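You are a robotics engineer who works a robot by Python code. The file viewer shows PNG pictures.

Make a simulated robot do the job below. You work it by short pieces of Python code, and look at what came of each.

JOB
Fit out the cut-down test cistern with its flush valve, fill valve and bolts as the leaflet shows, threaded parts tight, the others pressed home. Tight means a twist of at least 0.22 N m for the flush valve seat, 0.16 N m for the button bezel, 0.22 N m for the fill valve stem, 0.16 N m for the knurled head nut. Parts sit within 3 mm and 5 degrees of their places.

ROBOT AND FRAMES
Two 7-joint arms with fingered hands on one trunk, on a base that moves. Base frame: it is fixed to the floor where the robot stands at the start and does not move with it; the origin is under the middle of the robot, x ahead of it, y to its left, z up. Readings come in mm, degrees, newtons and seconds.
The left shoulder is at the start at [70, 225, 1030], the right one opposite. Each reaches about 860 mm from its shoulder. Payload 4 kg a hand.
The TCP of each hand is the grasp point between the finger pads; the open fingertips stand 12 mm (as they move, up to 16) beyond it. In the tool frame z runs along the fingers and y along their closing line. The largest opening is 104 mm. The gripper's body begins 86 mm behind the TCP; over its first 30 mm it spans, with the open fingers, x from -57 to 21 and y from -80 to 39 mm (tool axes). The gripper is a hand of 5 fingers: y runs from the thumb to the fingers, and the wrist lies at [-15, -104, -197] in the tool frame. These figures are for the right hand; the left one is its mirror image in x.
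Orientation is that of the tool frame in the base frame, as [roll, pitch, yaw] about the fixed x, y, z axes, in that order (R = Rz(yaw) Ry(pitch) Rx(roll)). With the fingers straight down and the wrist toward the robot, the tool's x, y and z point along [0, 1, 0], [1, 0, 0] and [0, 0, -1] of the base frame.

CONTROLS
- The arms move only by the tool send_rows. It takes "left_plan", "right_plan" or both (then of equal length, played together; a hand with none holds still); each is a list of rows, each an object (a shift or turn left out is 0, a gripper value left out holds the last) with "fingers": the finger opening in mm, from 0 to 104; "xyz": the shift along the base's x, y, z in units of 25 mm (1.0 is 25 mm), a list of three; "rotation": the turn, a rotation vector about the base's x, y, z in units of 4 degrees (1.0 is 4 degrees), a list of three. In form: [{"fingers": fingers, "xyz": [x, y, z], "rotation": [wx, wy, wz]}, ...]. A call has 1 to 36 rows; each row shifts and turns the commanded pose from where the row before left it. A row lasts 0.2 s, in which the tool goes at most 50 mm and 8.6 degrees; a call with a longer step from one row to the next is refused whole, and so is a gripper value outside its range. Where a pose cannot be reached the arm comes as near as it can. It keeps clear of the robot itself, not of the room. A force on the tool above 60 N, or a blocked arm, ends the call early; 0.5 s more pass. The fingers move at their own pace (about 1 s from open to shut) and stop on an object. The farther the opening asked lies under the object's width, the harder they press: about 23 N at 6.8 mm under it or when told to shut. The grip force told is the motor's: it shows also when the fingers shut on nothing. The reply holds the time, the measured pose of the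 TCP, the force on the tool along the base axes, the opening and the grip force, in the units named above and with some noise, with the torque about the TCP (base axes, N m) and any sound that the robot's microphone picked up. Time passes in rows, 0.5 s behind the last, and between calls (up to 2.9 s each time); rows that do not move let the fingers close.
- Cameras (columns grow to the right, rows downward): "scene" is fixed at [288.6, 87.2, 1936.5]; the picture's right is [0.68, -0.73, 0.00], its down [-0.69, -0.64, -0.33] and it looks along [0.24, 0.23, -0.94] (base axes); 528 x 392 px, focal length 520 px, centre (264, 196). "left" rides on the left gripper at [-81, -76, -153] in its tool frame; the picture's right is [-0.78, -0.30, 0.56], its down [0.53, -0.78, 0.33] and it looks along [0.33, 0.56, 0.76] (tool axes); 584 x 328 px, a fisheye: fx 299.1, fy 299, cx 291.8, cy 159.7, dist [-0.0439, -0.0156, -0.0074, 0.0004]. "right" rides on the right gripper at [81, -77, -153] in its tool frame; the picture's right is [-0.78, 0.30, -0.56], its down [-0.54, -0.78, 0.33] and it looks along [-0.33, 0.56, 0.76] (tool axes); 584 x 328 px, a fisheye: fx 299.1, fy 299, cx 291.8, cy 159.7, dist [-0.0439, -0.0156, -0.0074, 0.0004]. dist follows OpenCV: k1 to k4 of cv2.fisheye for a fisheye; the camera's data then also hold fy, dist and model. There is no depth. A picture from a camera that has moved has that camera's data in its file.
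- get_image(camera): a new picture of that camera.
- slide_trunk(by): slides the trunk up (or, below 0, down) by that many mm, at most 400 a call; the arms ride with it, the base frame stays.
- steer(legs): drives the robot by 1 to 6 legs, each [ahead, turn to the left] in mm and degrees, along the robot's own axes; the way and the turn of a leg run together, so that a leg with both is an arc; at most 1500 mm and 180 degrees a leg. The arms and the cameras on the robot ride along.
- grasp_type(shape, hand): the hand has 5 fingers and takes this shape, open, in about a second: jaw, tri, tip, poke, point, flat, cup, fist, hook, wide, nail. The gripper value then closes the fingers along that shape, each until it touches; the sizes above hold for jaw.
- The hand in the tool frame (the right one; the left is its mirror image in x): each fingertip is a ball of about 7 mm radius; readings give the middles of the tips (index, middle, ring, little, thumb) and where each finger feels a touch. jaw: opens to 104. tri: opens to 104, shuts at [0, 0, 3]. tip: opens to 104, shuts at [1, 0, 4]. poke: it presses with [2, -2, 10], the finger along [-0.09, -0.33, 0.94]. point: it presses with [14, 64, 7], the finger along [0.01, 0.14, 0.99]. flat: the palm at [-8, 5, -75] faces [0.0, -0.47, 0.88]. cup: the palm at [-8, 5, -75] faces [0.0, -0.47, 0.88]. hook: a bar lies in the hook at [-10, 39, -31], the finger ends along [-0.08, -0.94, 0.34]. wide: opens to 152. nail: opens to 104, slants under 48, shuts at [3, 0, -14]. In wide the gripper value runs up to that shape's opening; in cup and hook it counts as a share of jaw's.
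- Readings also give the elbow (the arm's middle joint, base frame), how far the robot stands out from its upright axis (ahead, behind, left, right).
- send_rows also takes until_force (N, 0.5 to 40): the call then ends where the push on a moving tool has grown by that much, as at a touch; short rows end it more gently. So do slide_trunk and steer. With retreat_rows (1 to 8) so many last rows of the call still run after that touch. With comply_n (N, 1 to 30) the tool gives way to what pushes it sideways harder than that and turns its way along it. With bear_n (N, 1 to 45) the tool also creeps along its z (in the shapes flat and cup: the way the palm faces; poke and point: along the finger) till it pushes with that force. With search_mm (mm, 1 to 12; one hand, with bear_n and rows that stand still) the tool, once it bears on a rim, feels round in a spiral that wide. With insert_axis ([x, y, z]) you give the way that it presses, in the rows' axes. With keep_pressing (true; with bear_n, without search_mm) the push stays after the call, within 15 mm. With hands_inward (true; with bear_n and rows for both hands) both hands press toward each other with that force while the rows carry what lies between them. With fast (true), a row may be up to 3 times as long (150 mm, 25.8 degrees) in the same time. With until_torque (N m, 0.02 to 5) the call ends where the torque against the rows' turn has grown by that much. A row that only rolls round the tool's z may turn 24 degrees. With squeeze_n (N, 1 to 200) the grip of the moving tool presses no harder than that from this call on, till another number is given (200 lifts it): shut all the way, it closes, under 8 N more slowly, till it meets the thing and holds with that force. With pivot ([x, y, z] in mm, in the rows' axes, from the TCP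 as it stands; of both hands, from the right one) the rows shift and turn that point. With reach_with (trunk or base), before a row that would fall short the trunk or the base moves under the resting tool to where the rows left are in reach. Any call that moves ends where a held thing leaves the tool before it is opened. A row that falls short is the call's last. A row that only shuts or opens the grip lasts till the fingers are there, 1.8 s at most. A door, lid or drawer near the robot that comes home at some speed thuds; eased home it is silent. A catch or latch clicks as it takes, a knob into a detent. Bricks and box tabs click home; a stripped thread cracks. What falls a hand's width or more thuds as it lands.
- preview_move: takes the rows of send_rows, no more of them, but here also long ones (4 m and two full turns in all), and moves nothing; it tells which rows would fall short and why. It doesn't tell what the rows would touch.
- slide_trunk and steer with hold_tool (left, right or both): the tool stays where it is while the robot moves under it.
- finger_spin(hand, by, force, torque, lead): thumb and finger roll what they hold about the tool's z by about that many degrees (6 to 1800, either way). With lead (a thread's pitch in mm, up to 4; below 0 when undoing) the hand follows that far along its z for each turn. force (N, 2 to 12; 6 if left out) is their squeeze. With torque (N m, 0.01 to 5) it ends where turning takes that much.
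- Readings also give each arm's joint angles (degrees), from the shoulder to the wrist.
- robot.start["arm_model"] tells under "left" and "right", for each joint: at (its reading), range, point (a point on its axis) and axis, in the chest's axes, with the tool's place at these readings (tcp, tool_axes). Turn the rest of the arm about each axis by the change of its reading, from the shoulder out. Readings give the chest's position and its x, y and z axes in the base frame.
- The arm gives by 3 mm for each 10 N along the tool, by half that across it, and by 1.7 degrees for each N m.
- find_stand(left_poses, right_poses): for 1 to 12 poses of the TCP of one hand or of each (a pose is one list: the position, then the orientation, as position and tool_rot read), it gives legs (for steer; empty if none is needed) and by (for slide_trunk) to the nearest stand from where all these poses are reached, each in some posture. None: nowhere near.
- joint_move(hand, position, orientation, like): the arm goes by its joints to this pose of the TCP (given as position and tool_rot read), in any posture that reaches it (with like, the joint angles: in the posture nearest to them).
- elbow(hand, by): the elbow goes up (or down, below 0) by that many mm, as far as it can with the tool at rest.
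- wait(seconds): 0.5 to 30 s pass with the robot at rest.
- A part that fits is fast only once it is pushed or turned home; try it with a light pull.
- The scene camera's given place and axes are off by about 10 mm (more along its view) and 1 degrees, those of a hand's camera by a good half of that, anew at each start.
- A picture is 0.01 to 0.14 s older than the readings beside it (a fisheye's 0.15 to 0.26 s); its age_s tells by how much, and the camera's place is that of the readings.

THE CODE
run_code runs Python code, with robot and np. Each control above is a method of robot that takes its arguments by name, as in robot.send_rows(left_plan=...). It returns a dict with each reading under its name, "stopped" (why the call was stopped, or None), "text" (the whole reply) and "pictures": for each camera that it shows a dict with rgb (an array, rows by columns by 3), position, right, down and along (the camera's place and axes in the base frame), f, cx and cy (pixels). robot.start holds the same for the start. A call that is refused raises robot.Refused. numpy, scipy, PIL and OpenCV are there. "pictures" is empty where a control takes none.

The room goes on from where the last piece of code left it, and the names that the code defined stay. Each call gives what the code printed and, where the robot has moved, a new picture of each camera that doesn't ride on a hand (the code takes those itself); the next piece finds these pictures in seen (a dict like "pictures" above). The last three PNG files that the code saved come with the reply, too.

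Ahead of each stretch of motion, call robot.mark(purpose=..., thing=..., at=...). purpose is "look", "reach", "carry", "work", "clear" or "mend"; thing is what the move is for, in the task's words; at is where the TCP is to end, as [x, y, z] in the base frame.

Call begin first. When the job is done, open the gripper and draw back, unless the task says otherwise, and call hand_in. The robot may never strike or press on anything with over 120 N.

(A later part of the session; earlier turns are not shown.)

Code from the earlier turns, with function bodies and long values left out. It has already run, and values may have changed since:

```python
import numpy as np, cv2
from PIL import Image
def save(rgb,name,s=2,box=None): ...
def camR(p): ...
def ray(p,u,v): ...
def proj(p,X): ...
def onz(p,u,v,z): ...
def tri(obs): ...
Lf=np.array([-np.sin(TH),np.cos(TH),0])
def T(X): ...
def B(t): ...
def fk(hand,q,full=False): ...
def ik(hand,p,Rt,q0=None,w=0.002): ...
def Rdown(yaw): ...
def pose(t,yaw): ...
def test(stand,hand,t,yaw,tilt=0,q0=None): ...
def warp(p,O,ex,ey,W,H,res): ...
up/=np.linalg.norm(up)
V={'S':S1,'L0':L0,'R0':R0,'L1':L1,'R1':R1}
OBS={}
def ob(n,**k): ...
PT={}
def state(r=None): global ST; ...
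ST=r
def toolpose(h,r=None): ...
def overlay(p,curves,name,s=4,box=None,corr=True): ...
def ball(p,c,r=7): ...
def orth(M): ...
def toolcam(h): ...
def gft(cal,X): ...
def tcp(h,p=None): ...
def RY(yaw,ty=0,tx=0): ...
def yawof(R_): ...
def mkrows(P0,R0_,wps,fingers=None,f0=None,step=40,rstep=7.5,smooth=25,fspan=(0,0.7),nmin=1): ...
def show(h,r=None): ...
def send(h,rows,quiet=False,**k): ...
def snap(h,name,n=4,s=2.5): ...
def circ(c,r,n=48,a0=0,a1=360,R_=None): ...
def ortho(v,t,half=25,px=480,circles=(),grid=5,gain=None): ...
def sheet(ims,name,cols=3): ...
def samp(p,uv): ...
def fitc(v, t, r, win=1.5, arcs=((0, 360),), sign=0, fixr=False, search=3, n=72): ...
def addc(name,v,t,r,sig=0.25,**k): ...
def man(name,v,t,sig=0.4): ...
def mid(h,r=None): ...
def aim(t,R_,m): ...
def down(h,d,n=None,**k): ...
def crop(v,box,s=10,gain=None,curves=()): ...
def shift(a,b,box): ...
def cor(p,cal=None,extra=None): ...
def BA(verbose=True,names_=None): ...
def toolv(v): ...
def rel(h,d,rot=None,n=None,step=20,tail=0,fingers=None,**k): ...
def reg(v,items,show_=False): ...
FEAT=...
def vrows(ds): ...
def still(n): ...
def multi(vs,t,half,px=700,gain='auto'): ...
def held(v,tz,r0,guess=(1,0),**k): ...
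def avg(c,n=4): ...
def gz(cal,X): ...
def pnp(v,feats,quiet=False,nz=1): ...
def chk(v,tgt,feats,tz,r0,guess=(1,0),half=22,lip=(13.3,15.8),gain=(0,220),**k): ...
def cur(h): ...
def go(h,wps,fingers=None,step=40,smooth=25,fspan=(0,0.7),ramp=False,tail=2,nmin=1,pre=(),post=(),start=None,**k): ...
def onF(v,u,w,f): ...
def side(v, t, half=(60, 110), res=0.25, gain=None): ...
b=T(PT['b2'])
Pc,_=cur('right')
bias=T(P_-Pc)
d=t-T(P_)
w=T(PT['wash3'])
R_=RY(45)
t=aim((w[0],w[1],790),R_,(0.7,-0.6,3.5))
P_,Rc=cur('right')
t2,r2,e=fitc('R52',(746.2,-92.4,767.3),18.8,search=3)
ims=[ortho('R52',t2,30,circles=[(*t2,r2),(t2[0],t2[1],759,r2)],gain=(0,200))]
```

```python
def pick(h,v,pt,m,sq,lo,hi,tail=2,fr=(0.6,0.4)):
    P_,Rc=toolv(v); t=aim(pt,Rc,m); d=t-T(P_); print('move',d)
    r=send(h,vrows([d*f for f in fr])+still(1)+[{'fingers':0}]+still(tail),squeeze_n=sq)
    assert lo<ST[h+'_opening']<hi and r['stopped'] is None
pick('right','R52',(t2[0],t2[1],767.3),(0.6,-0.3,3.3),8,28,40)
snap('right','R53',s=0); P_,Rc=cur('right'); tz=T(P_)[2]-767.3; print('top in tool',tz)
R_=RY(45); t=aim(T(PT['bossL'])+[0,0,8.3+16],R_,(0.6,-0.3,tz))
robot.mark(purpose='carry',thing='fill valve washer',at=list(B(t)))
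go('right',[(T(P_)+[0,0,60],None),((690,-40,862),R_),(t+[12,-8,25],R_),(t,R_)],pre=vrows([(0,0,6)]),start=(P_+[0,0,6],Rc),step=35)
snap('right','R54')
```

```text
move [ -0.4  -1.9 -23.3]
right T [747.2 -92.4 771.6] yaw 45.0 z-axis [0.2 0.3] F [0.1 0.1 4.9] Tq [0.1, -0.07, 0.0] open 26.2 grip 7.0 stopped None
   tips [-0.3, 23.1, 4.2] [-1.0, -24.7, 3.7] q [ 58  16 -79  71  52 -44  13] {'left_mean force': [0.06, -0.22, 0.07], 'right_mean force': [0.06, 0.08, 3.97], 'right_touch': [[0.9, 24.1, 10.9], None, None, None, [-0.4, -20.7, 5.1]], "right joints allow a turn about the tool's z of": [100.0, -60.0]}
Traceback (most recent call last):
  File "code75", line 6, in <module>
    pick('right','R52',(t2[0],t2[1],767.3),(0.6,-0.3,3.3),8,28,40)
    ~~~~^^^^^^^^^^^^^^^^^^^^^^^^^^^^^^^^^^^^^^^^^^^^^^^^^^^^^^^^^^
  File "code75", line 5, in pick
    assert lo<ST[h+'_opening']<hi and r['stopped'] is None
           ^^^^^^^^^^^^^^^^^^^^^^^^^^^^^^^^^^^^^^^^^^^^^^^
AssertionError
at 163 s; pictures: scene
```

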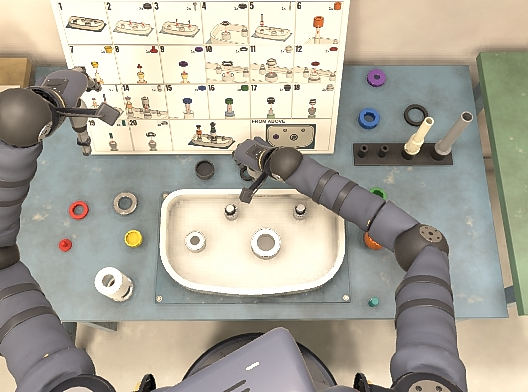

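```python
snap('right','R53'); P_,Rc=toolv('R53')
Image.fromarray(crop('R53',(240,150,350,280),8,(0,200),[ball(V['R53'],P_+Rc@np.array(f)) for f in np.array(ST['right_fingertips'])[[0,4]]])).save('a.png')
```

```text
at 163 s; pictures: right.png, a.png
```

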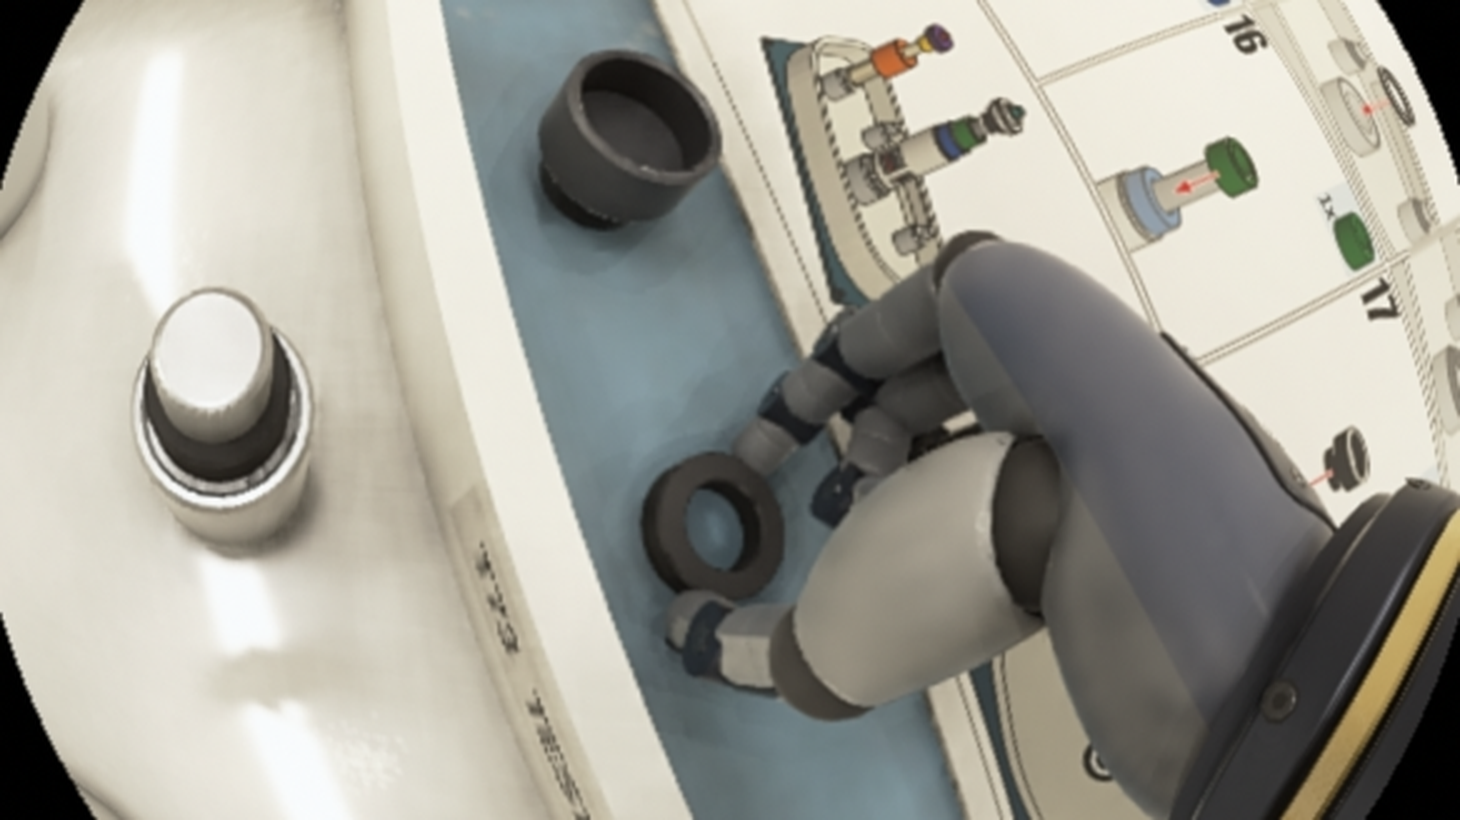

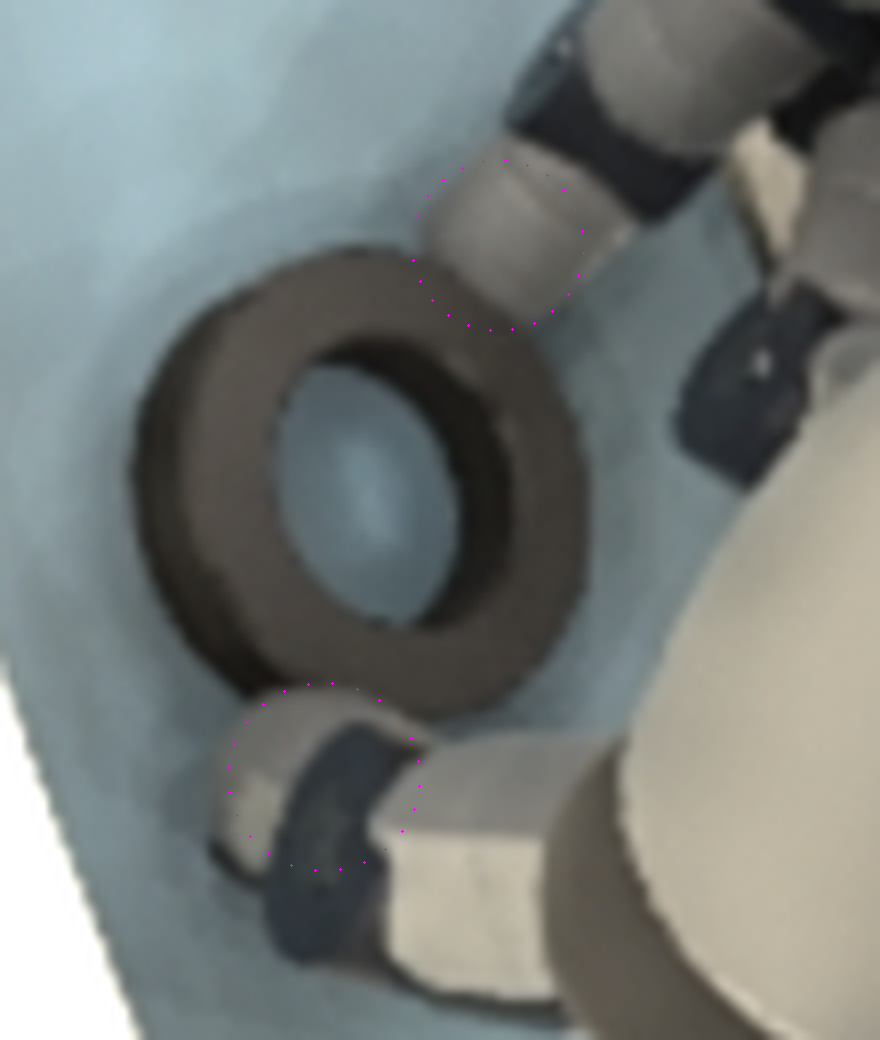

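```python
r=send('right',vrows([(0,0,2.5)])+still(2)+vrows([(0,0,6)])+still(2))
tc=ST['right_touch']; assert tc[0] is not None and tc[4] is not None
P_,Rc=cur('right')
R_=RY(45); t=aim(T(PT['bossL'])+[0,0,8.3+16],R_,(0.3,-0.5,3.5))
robot.mark(purpose='carry',thing='fill valve washer',at=list(B(t)))
go('right',[(T(P_)+[0,0,55],None),((690,-40,862),R_),(t+[12,-8,25],R_),(t,R_)],step=35)
snap('right','R54')
```

```text
right T [746.5 -93.5 778. ] yaw 44.9 z-axis [-0.  0.] F [ 0.5 -0.2  0.4] Tq [-0.04, -0.02, -0.01] open 31.0 grip 7.7 stopped None
   tips [-0.6, 21.9, 4.3] [-0.4, -24.6, 3.4] q [ 58  17 -79  72  53 -45  13] {'left_mean force': [-0.1, 0.02, -0.13], 'right_mean force': [0.03, 0.04, 0.07], 'right_touch': [[-0.1, 17.7, 3.5], None, None, None, [-1.4, -19.5, 2.4]], "right joints allow a turn about the tool's z of": [110.0, -60.0]}
right T [565.8  25.4 832.2] yaw 44.9 z-axis [0. 0.] F [-0.6 -0.1  0.1] Tq [0.01, -0.01, -0.02] open 29.6 grip 7.9 stopped None
   tips [-0.3, 21.0, 4.1] [-0.4, -24.6, 3.4] q [ 55   9 -85 102  29 -70  49] {'left_mean force': [-0.13, 0.08, -0.53], 'right_mean force': [-0.33, -0.2, -0.36], 'right_touch': [[0.6, 17.3, 4.3], None, None, None, [0.6, -19.2, 2.8]], "right joints allow a turn about the tool's z of": [70.0, -130.0]}
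at 167 s; pictures: scene, right.png
```

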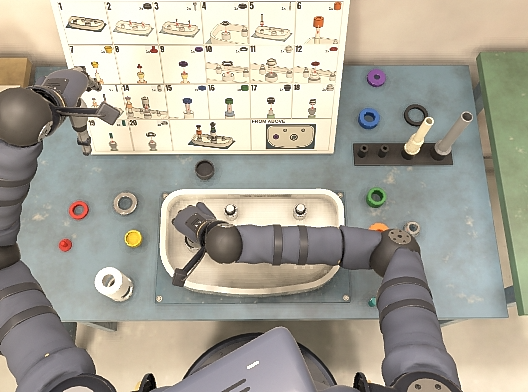

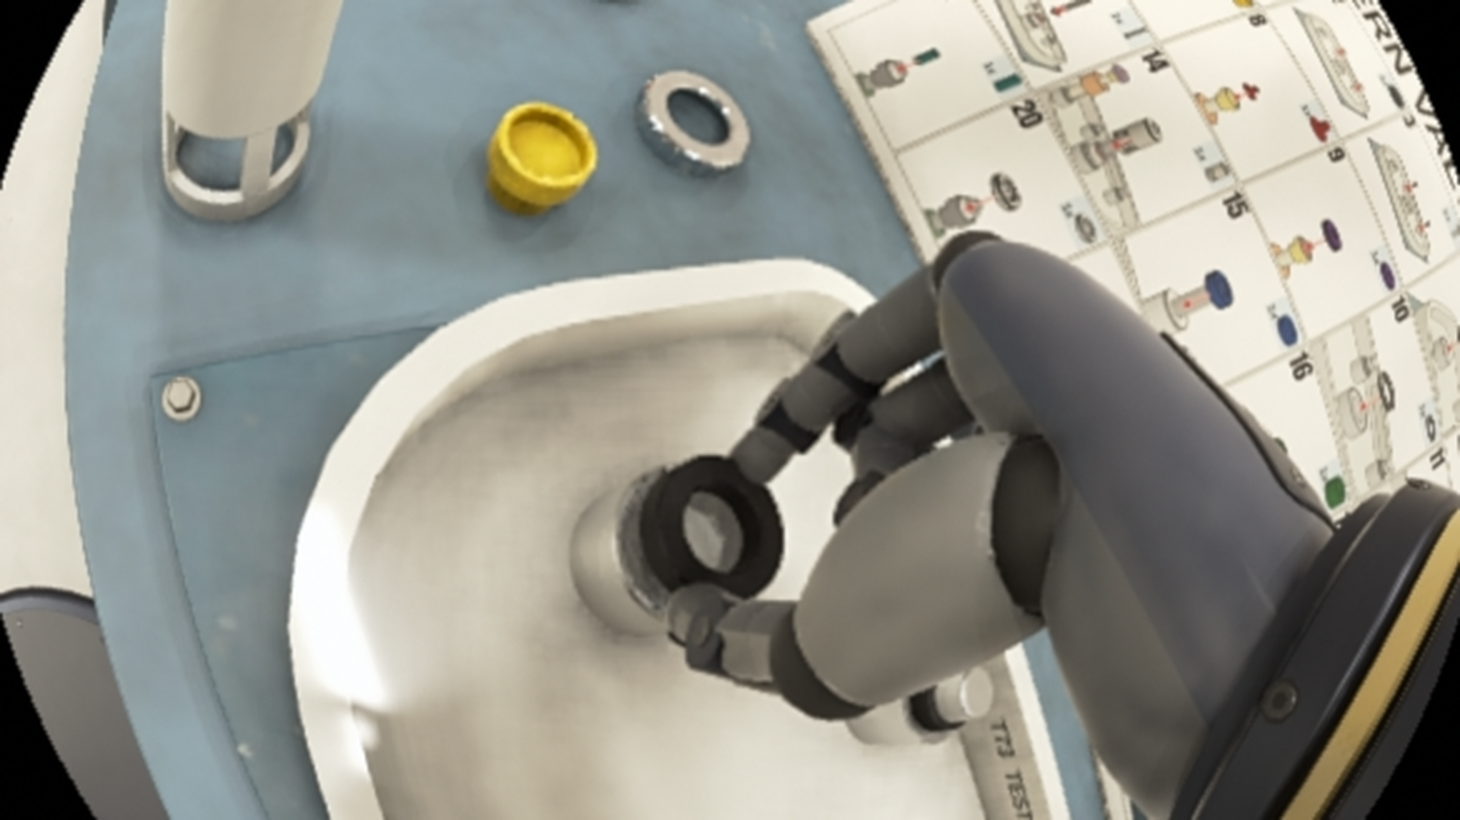

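```python
b=T(PT['bossL']); PT['h2']=PT['b2']+[0,0,20.7]; FEAT['h2']=(8.7,dict(search=2))
PT['h1']=PT['b1']+[0,0,20.7]; FEAT['h1']=(8.7,dict(search=2))
t2=held('R54',3.3,18.9,(0.3,-0.7),search=2); print(t2-b)
tl,rl,e=fitc('R54',b+[0,0,1.3],20.6,arcs=[(130,235)],fixr=True,search=1.5,sign=1); print('lip',tl-b,e)
tb,rb,e=fitc('R54',(b[0],b[1],770),23,arcs=[(110,250)],fixr=True,search=2); print('foot',tb-b,e)
sheet([ortho('R54',b+[0,0,1.3],35,px=700,circles=[(*(b+[0,0,1.3]),x) for x in (20.6,23.2)]+[(*t2,18.9),(*(t2-[0,0,8]),18.9)],gain=(0,220)),ortho('R54',T(PT['h2']),20,px=700,circles=[(*T(PT['h2']),9)]),ortho('R54',T(PT['yellow']),32,px=700),ortho('R54',T(PT['bezel']),35,px=700)],'a.png',2)
```

```text
R54 tool [565.8  25.4 832.2] part [563.6  25.6 828.9] r 18.70 rms 0.23 in tool [ 1.7 -1.5  3.3]
[-2.5 -0.2 23.3]
lip [-0.1  0.7  1.3] 0.3764784416769933
foot [  3.8  -1.3 -35.7] 0.29568468508030865
at 167 s; pictures: a.png
```

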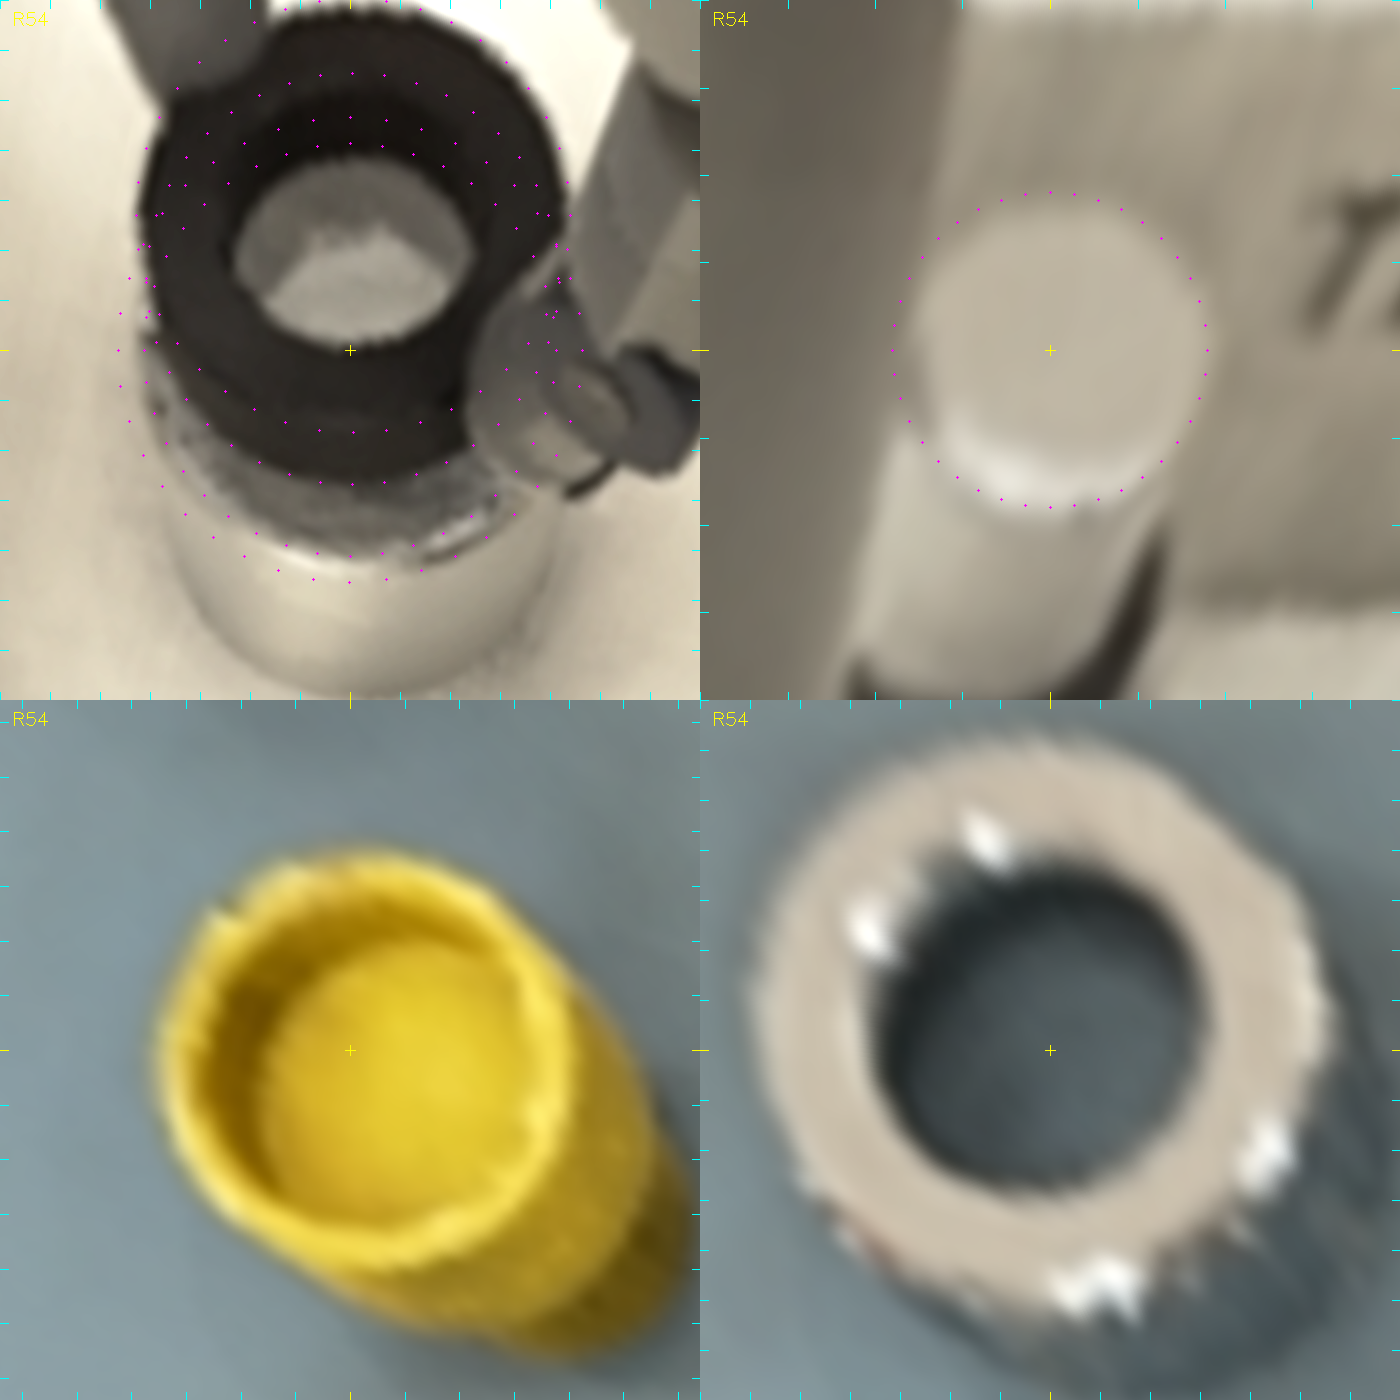

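```python
addc('yellow','R54',T(PT['yellow'])+[-0.7,-1.2,0],19,search=2,sign=-1); addc('bezel','R54',T(PT['bezel'])+[2.5,1,0],28.5,search=2,sign=-1)
r=send('right',vrows([(2.2,0.1,-6),(0,0,-5)]+[(0,0,-1.5)]*6),until_force=3)
r=state(robot.wait(seconds=0.5))
snap('right','R55',s=0); pnp('R55',['h2'])
t2=held('R55',3.3,18.9,(1.7,-1.5),search=2); print(t2-b)
sheet([ortho('R55',b+[0,0,1.3],32,px=900,circles=[(*(b+[0,0,1.3]),x) for x in (20.6,23.2)]+[(*t2,18.9),(*(t2-[0,0,8]),18.9)],gain=(0,220))],'a.png',2)
```

```text
yellow R54 [577.1 168.6 786.9] r 18.95 rms 0.32
bezel R54 [672.  201.7 766.8] r 28.45 rms 0.48
right T [567.8  26.7 818.8] yaw 45.0 z-axis [-0.1  0.2] F [-0.6 -0.3  1.5] Tq [-0.02, 0.02, 0.01] open 30.3 grip 7.8 stopped stopped in row 7 (right hand): the force on the tool changed by as much as was asked; the commanded pose now lies on the row's line, as far along as the tool got
   tips [-0.3, 21.0, 4.1] [-1.2, -24.7, 2.9] q [ 55   8 -86 100  28 -68  49] {'right_touch': [[0.5, 17.0, 3.3], None, None, None, [-1.6, -19.4, 2.5]], "right joints allow a turn about the tool's z of": [90.0, -130.0], 'stopped in row 7 (right hand)': "the force on the tool changed by as much as was asked; the commanded pose now lies on the row's line, as far along as the tool got"}
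   h2 [-0.1  0.1  0. ] r 8.89 rms 0.33
  shift [ 0.3 -0.3  0.5] cost 1.2 tool [568.3  26.4 819.4]
R55 tool [568.3  26.4 819.4] part [566.1  26.3 816.1] r 18.88 rms 0.27 in tool [ 1.4 -1.6  3.3]
[ 0.   0.5 10.5]
at 170 s; pictures: scene, a.png
```

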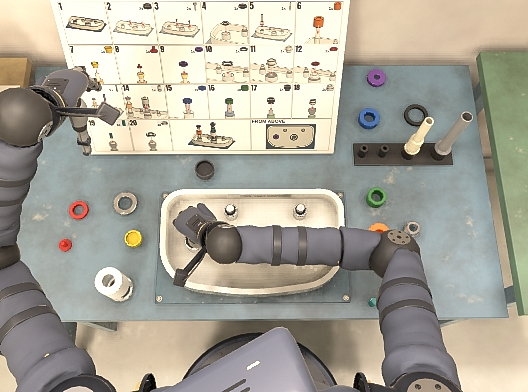

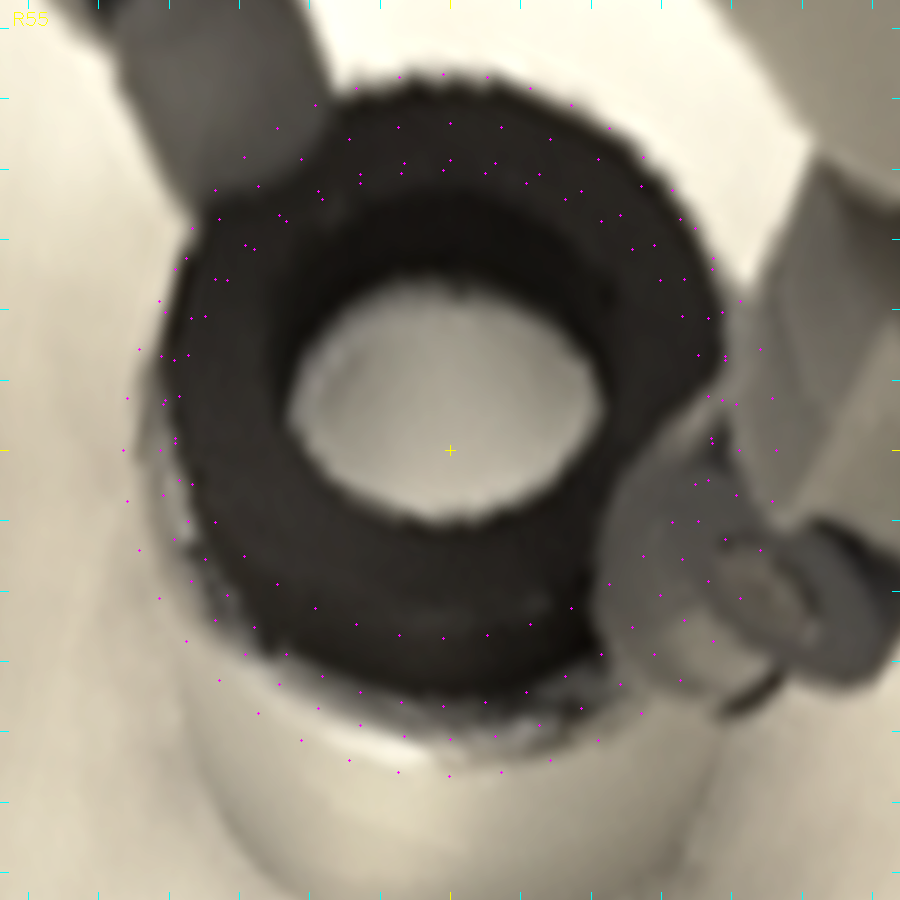

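```python
robot.mark(purpose='clear',thing='fill valve washer',at=list(B([567,26,845])))
r=send('right',vrows([(-0.7,-0.2,0.6)])+still(1)+[{'fingers':48}]+vrows([(0,0,8),(0,0,16)])+still(2))
snap('right','R56',s=0); pnp('R56',['h2'])
t2,r2,e=fitc('R56',b+[0,0,8],18.9,search=2); print(t2-b,r2,e)
sheet([ortho('R56',b+[0,0,1.3],32,px=900,circles=[(*(b+[0,0,1.3]),x) for x in (20.6,23.2)]+[(*(b+[0,0,8]),18.9)],gain=(0,220))],'a.png',2)
```

```text
right T [568.   25.8 843.9] yaw 45.0 z-axis [0.  0.1] F [-0.4 -0.1  0. ] Tq [0.04, -0.01, -0.02] open 47.6 grip 0.1 stopped None
   tips [0.1, 30.9, 3.5] [-0.2, -31.9, 3.2] q [ 56   9 -85 103  30 -71  49] {'left_mean force': [0.14, 0.06, -0.18], 'right_mean force': [-0.18, -0.26, 0.04], "right joints allow a turn about the tool's z of": [70.0, -130.0]}
   h2 [0.2 0.2 0. ] r 8.81 rms 0.31
  shift [-0.8 -0.3 -0.7] cost 3.3 tool [567.1  25.4 843.1]
[ 0.8 -0.7  8. ] 19.148410209596268 0.2698954042670159
at 172 s; pictures: scene, a.png
```

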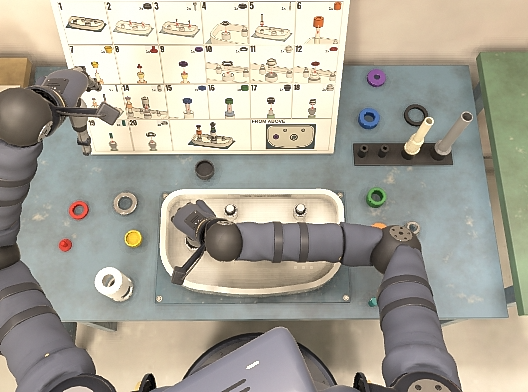

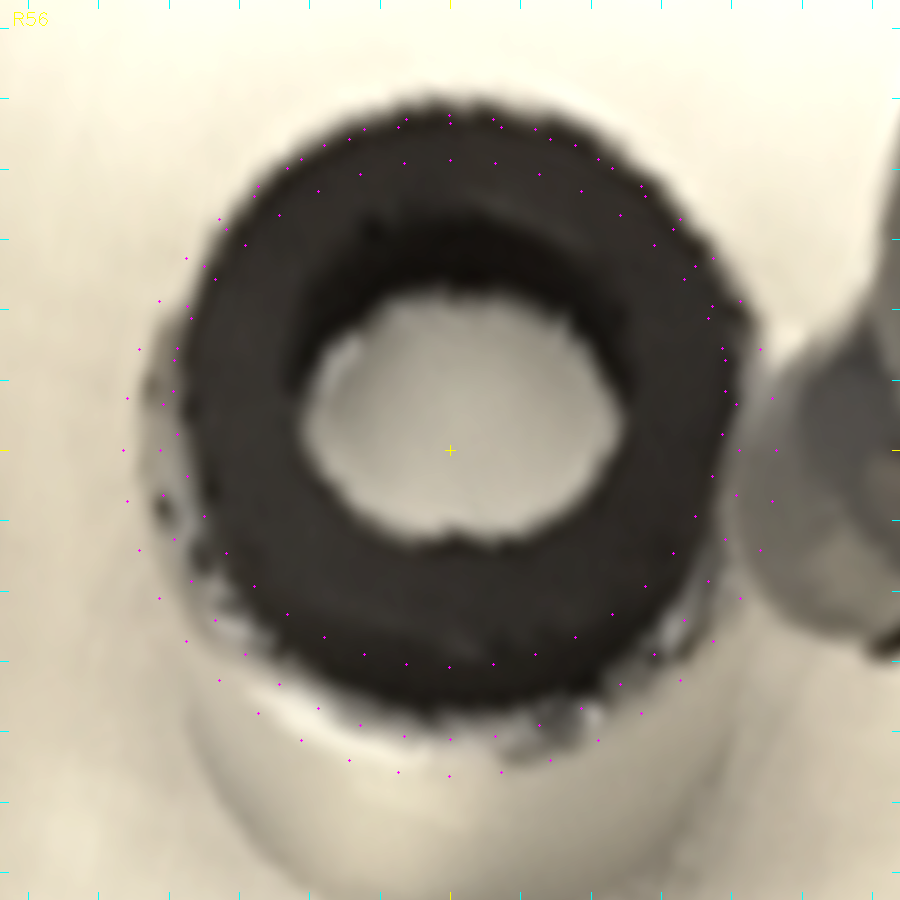

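```python
R_=RY(0); t=np.array([799,-491.5,962])
robot.mark(purpose='reach',thing='fill valve stem',at=list(B(t)))
P_,Rc=cur('right')
go('right',[(T(P_)+[5,-15,45],None),((760,-420,978),R_),(t+[0,0,10],R_),(t,R_)],fingers=38,step=42)
snap('right','R57')
```

```text
right T [ 799.2 -492.4  960.8] yaw 0.3 z-axis [0.1 0.3] F [0.9 0.5 0.1] Tq [0.02, -0.06, 0.01] open 38.6 grip 0.1 stopped None
   tips [-0.1, 26.5, 4.4] [0.3, -27.2, 2.7] q [ 66  56 -61  82  62 -62  24] {'left_mean force': [0.08, 0.12, -0.35], 'right_mean force': [0.26, 0.16, 0.18], "right joints allow a turn about the tool's z of": [120.0, -80.0]}
at 176 s; pictures: scene, right.png
```

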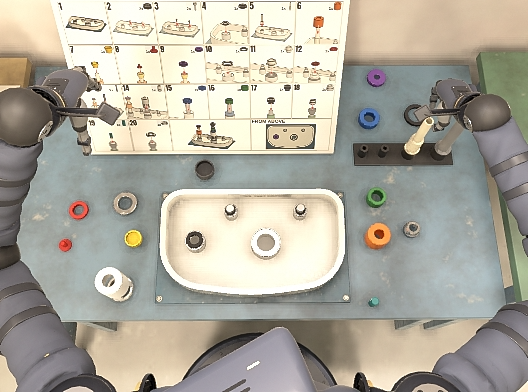

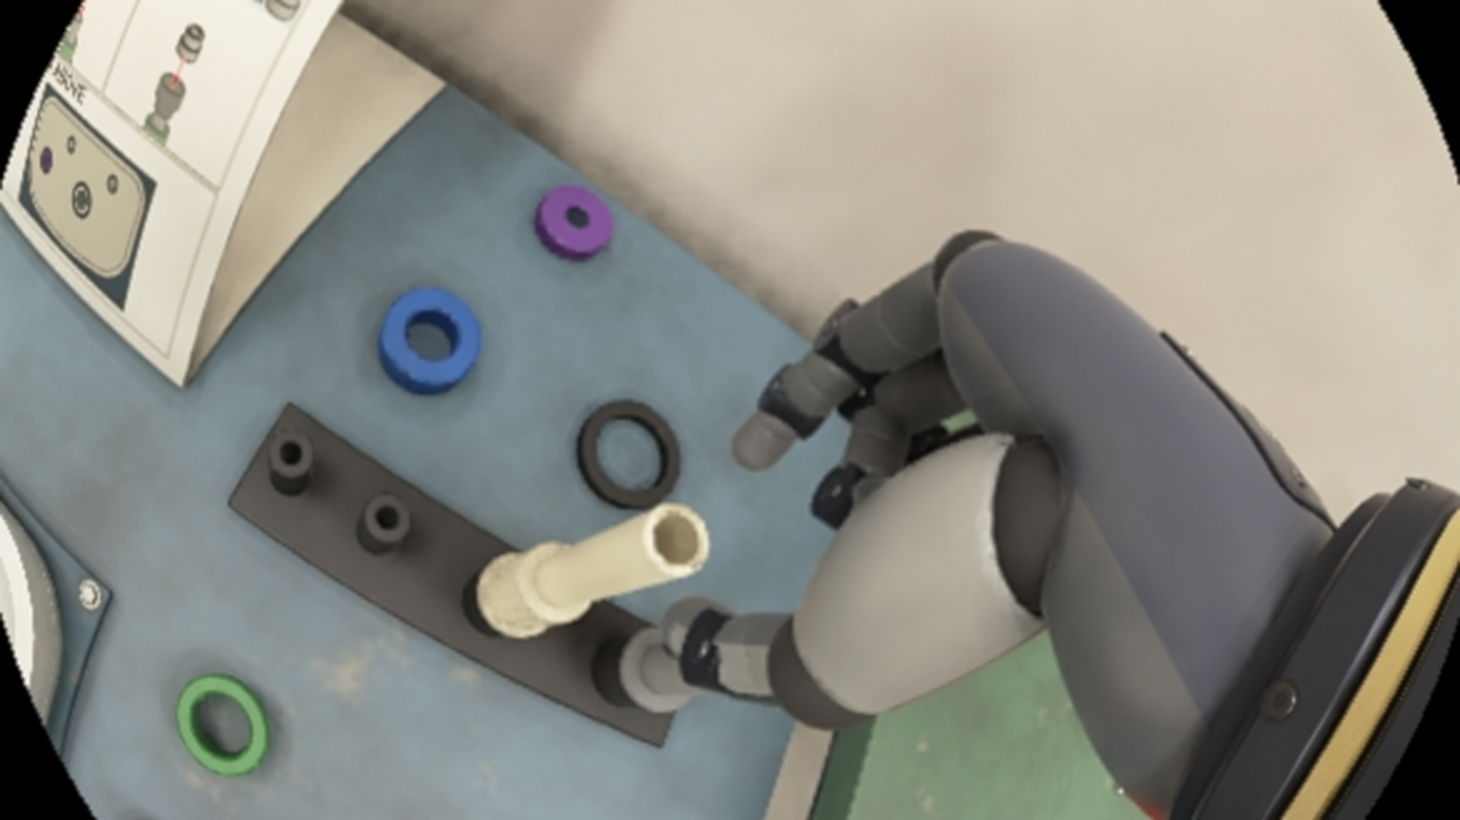

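```python
ims=[addc('blue','R57',(895,-399,775),26.3,search=4),addc('purple','R57',(1013.5,-426.6,771),23.8,search=3),addc('gasket','R57',(905,-520,766),29.5,search=5),addc('green','R57',T(PT['green']),21.2,search=3),
 addc('stemtop','R57',(798.5,-491,938),10.3,search=4,sign=-1),addc('stemtop','S0',(798.5,-490,938),10.3,search=3,sign=-1),
 addc('sl1','R57',(798.4,-374.5,795),4.8,search=3,sign=1),addc('sl1','R45',(798.4,-374.5,795),4.8,search=3,sign=1),
 addc('blue','S0',(895,-399,775),26.3,search=4),addc('blue','R1',(895,-399,775),26.3,search=4),addc('gasket','R1',(905,-520,766),29.5,search=5),addc('gasket','S0',(905,-520,766),29.5,search=5)]
del OBS['blue']['S'],OBS['blue']['L0'],OBS['gasket']['S']
OBS['stemtop']['R5']=(1349/2.5,428/2.5,1.0); OBS['leafBR']['R57']=(184/2.5,387/2.5,0.7)
sheet(ims,'a.png',4)
BA(False,['blue','purple','gasket','green','stemtop','sl1','yellow','bezel'])
s=T(PT['stemtop'])
sheet([side('R57',(s[0],s[1],840),(40,125),0.2)],'b.png')
```

```text
blue R57 [ 894.1 -398.3  775. ] r 25.94 rms 0.48
purple R57 [1013.2 -427.3  771. ] r 23.41 rms 0.44
gasket R57 [ 903.4 -520.3  766. ] r 30.98 rms 0.41
green R57 [ 679.9 -399.2  785.9] r 20.41 rms 0.13
stemtop R57 [ 797.5 -488.7  938. ] r 10.05 rms 0.31
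stemtop S0 [ 797.8 -489.5  938. ] r 10.41 rms 0.35
sl1 R57 [ 798.6 -374.2  795. ] r 5.00 rms 0.10
sl1 R45 [ 798.  -374.7  795. ] r 4.67 rms 0.26
blue S0 [ 893.  -399.4  775. ] r 25.48 rms 0.53
blue R1 [ 894.6 -398.9  775. ] r 26.65 rms 0.44
gasket R1 [ 902.  -518.6  766. ] r 30.33 rms 0.32
gasket S0 [ 906.2 -520.5  766. ] r 29.86 rms 0.33
cost 108.5 n 200
scene [-7.74, -5.85, -9.93, -0.14, 0.05, -0.28, -0.0, 0.0, 0.0, 0.0]  
left [-5.06, 0.22, -7.99, -0.44, -0.17, 0.04, -0.0, -0.0, -0.0, -0.0]  
right [-1.33, 4.75, 6.93, 0.1, -0.1, -0.15, -0.0, 0.0, 0.0, -0.0]  
green [ 679.1 -398.7  785.1] +- [0.9 0.5 1. ] {'L0': 0.2, 'R1': 0.2, 'R2': 0.1, 'S0': 0.5, 'R57': 0.1}
blue [ 893.  -397.8  776.3] +- [1.1 0.7 1.3] {'R1': 0.3, 'R45': 0.1, 'R57': 0.0, 'S0': 0.5}
purple [1012.3 -426.3  771.6] +- [1.6 1.  1.4] {'S': 0.1, 'L0': 0.5, 'R30': 0.3, 'R45': 0.1, 'R57': 0.1}
gasket [ 904.4 -520.3  763.9] +- [2.  0.7 2.5] {'L0': 0.7, 'R1': 0.4, 'R57': 0.1, 'S0': 0.9}
bezel [668.7 199.6 769.3] +- [0.8 1.3 1.7] {'S': 0.5, 'R1': 0.5, 'L1': 0.2, 'R54': 0.0}
yellow [578.2 170.4 784.5] +- [0.8 1.2 1.8] {'S': 0.3, 'L1': 0.1, 'R54': 0.0}
stemtop [ 797.2 -488.4  938.2] +- [1.6 0.6 2.2] {'R57': 0.1, 'S0': 0.2, 'R5': 0.2}
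sl1 [ 797.4 -374.   797.1] +- [0.9 0.5 1.3] {'R57': 0.2, 'R45': 0.1}
at 176 s; pictures: a.png, b.png
```

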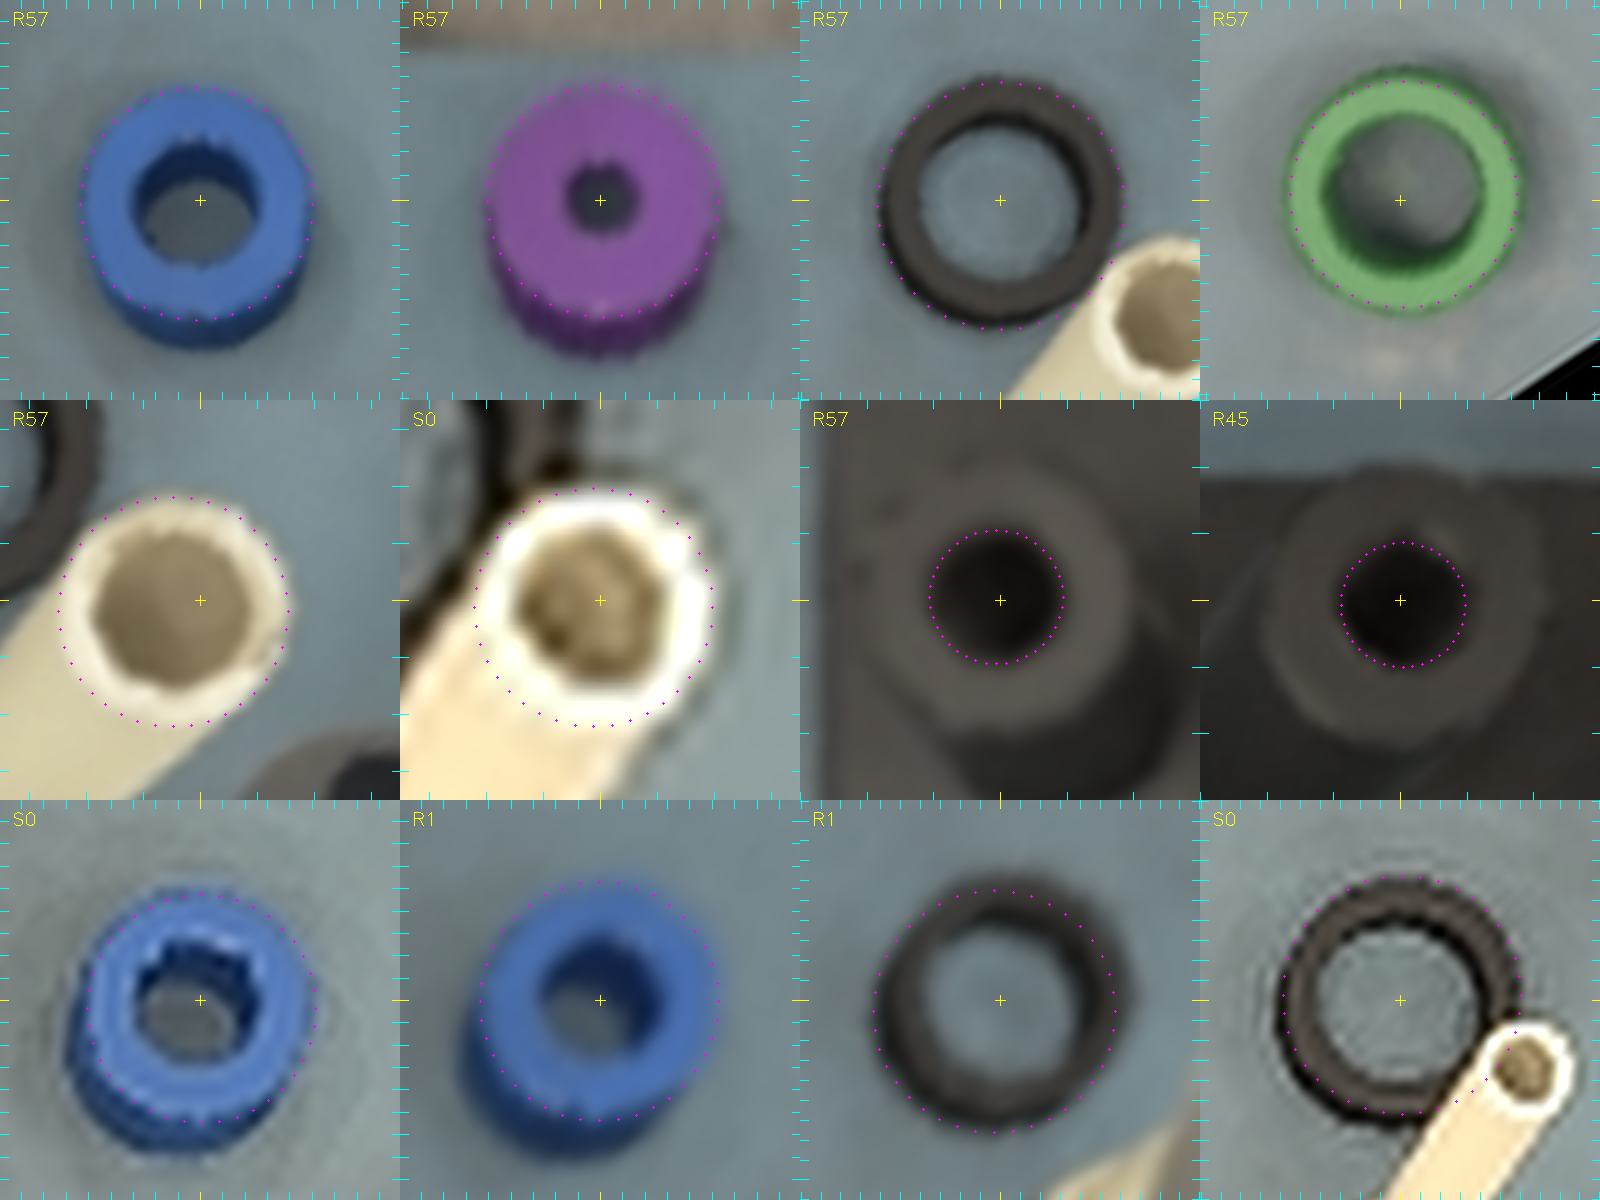

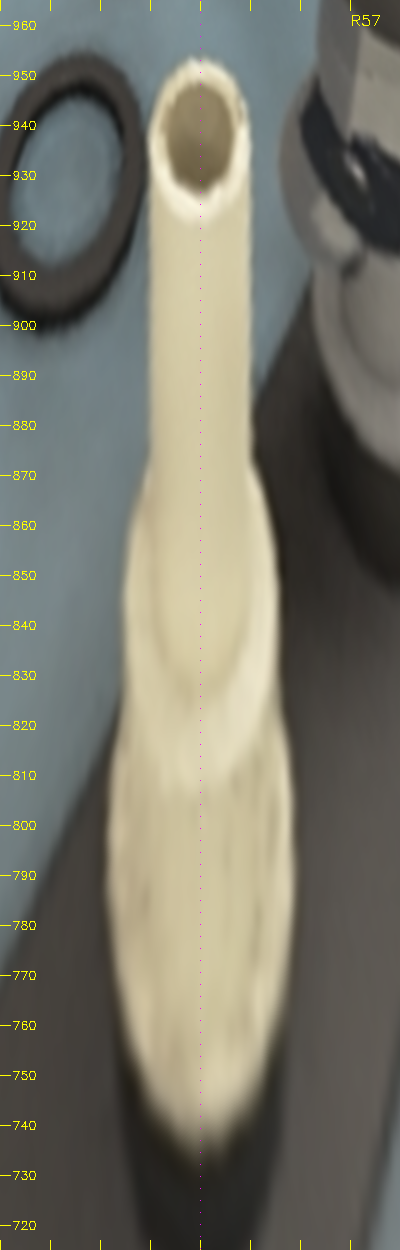

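```python
def pick(h,v,pt,m,sq,tail=3,fr=(0.6,0.4)):
    P_,Rc=toolv(v); t=aim(pt,Rc,m); d=t-T(P_); print('move',d)
    r=send(h,vrows([d*f for f in fr])+still(1)+[{'fingers':0}]+still(tail),squeeze_n=sq)
    tc=r.get(h+'_touch',[None]*5)
    return r['stopped'] is None and tc[0] is not None and tc[4] is not None
ok=pick('right','R57',(797.5,-488.6,929.5),(0.6,-0.5,3.5),11,fr=(0.5,0.35,0.15))
snap('right','R58',s=0)
assert ok
robot.mark(purpose='carry',thing='fill valve stem',at=list(B([566,26,995])))
r=send('right',vrows([(0,0,5),(0,0,10),(0,0,12),(0,0,12),(0,0,12)])+still(2),until_force=6)
snap('right','R59')
```

```text
move [ -0.9   2.8 -28.1]
right T [ 798.5 -487.6  933.6] yaw 0.2 z-axis [0.2 0.3] F [ 0.1  0.2 -0.5] Tq [0.01, 0.02, 0.0] open 13.7 grip 11.3 stopped None
   tips [1.3, 12.5, 4.3] [0.3, -16.2, 3.7] q [ 63  56 -61  82  60 -59  26] {'left_mean force': [-0.03, -0.19, 0.05], 'right_mean force': [-0.07, -0.06, 0.06], 'right_touch': [[0.4, 7.7, 3.8], None, None, None, [0.3, -10.3, 3.5]], "right joints allow a turn about the tool's z of": [120.0, -80.0]}
right T [ 799.3 -488.6  984.5] yaw 0.2 z-axis [0.2 0.3] F [ 0.6  0.4 -1.4] Tq [-0.01, -0.03, 0.0] open 13.7 grip 11.3 stopped None
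   tips [1.3, 12.5, 4.3] [0.3, -16.2, 3.7] q [ 68  56 -59  83  62 -66  24] {'left_mean force': [-0.28, 0.4, 0.31], 'right_mean force': [-0.14, -0.22, -0.53], 'right_touch': [[0.1, 8.8, 3.9], None, None, None, [0.5, -11.6, 3.1]], "right joints allow a turn about the tool's z of": [130.0, -80.0]}
at 182 s; pictures: scene, right.png
```

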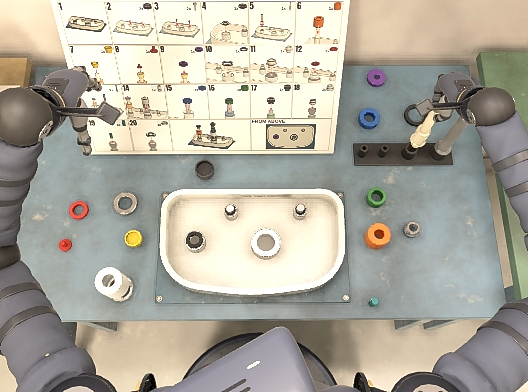

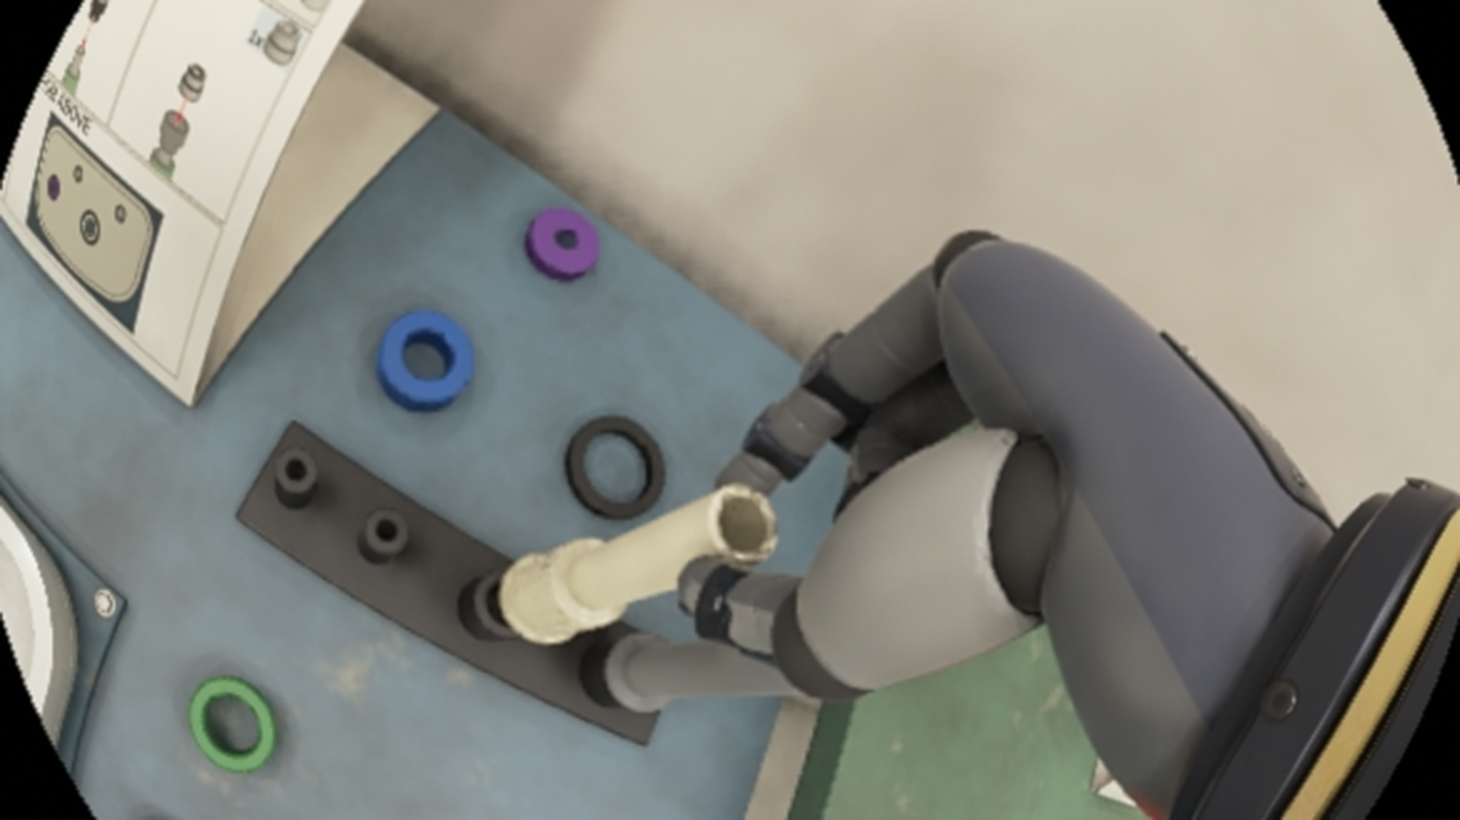

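```python
b=T(PT['bossL']); R_=RY(50); t=aim((b[0],b[1],990),R_,(0.4,-1.4,3.5))
P_,Rc=cur('right')
go('right',[(T(P_)+[-12,12,40],None),((640,-130,1028),RY(35)),(t+[4,-10,22],R_),(t,R_)],step=35,tail=3)
snap('right','R60'); snap('left','L2'); snap('scene','S2',s=0)
```

```text
right T [565.3  26.4 992.7] yaw 49.8 z-axis [ 0. -0.] F [ 0.5  1.4 -0.4] Tq [-0.02, 0.01, 0.02] open 13.7 grip 11.2 stopped None
   tips [1.3, 12.5, 4.3] [0.3, -16.2, 3.7] q [ 74   7 -76 109  51 -81  47] {'left_mean force': [0.1, 0.05, 0.29], 'right_mean force': [0.27, 0.23, -0.84], 'right_touch': [[-0.2, 9.6, 4.8], None, None, None, [-0.1, -10.8, 3.1]], "right joints allow a turn about the tool's z of": [100.0, -140.0]}
at 186 s; pictures: scene, right.png, left.png
```

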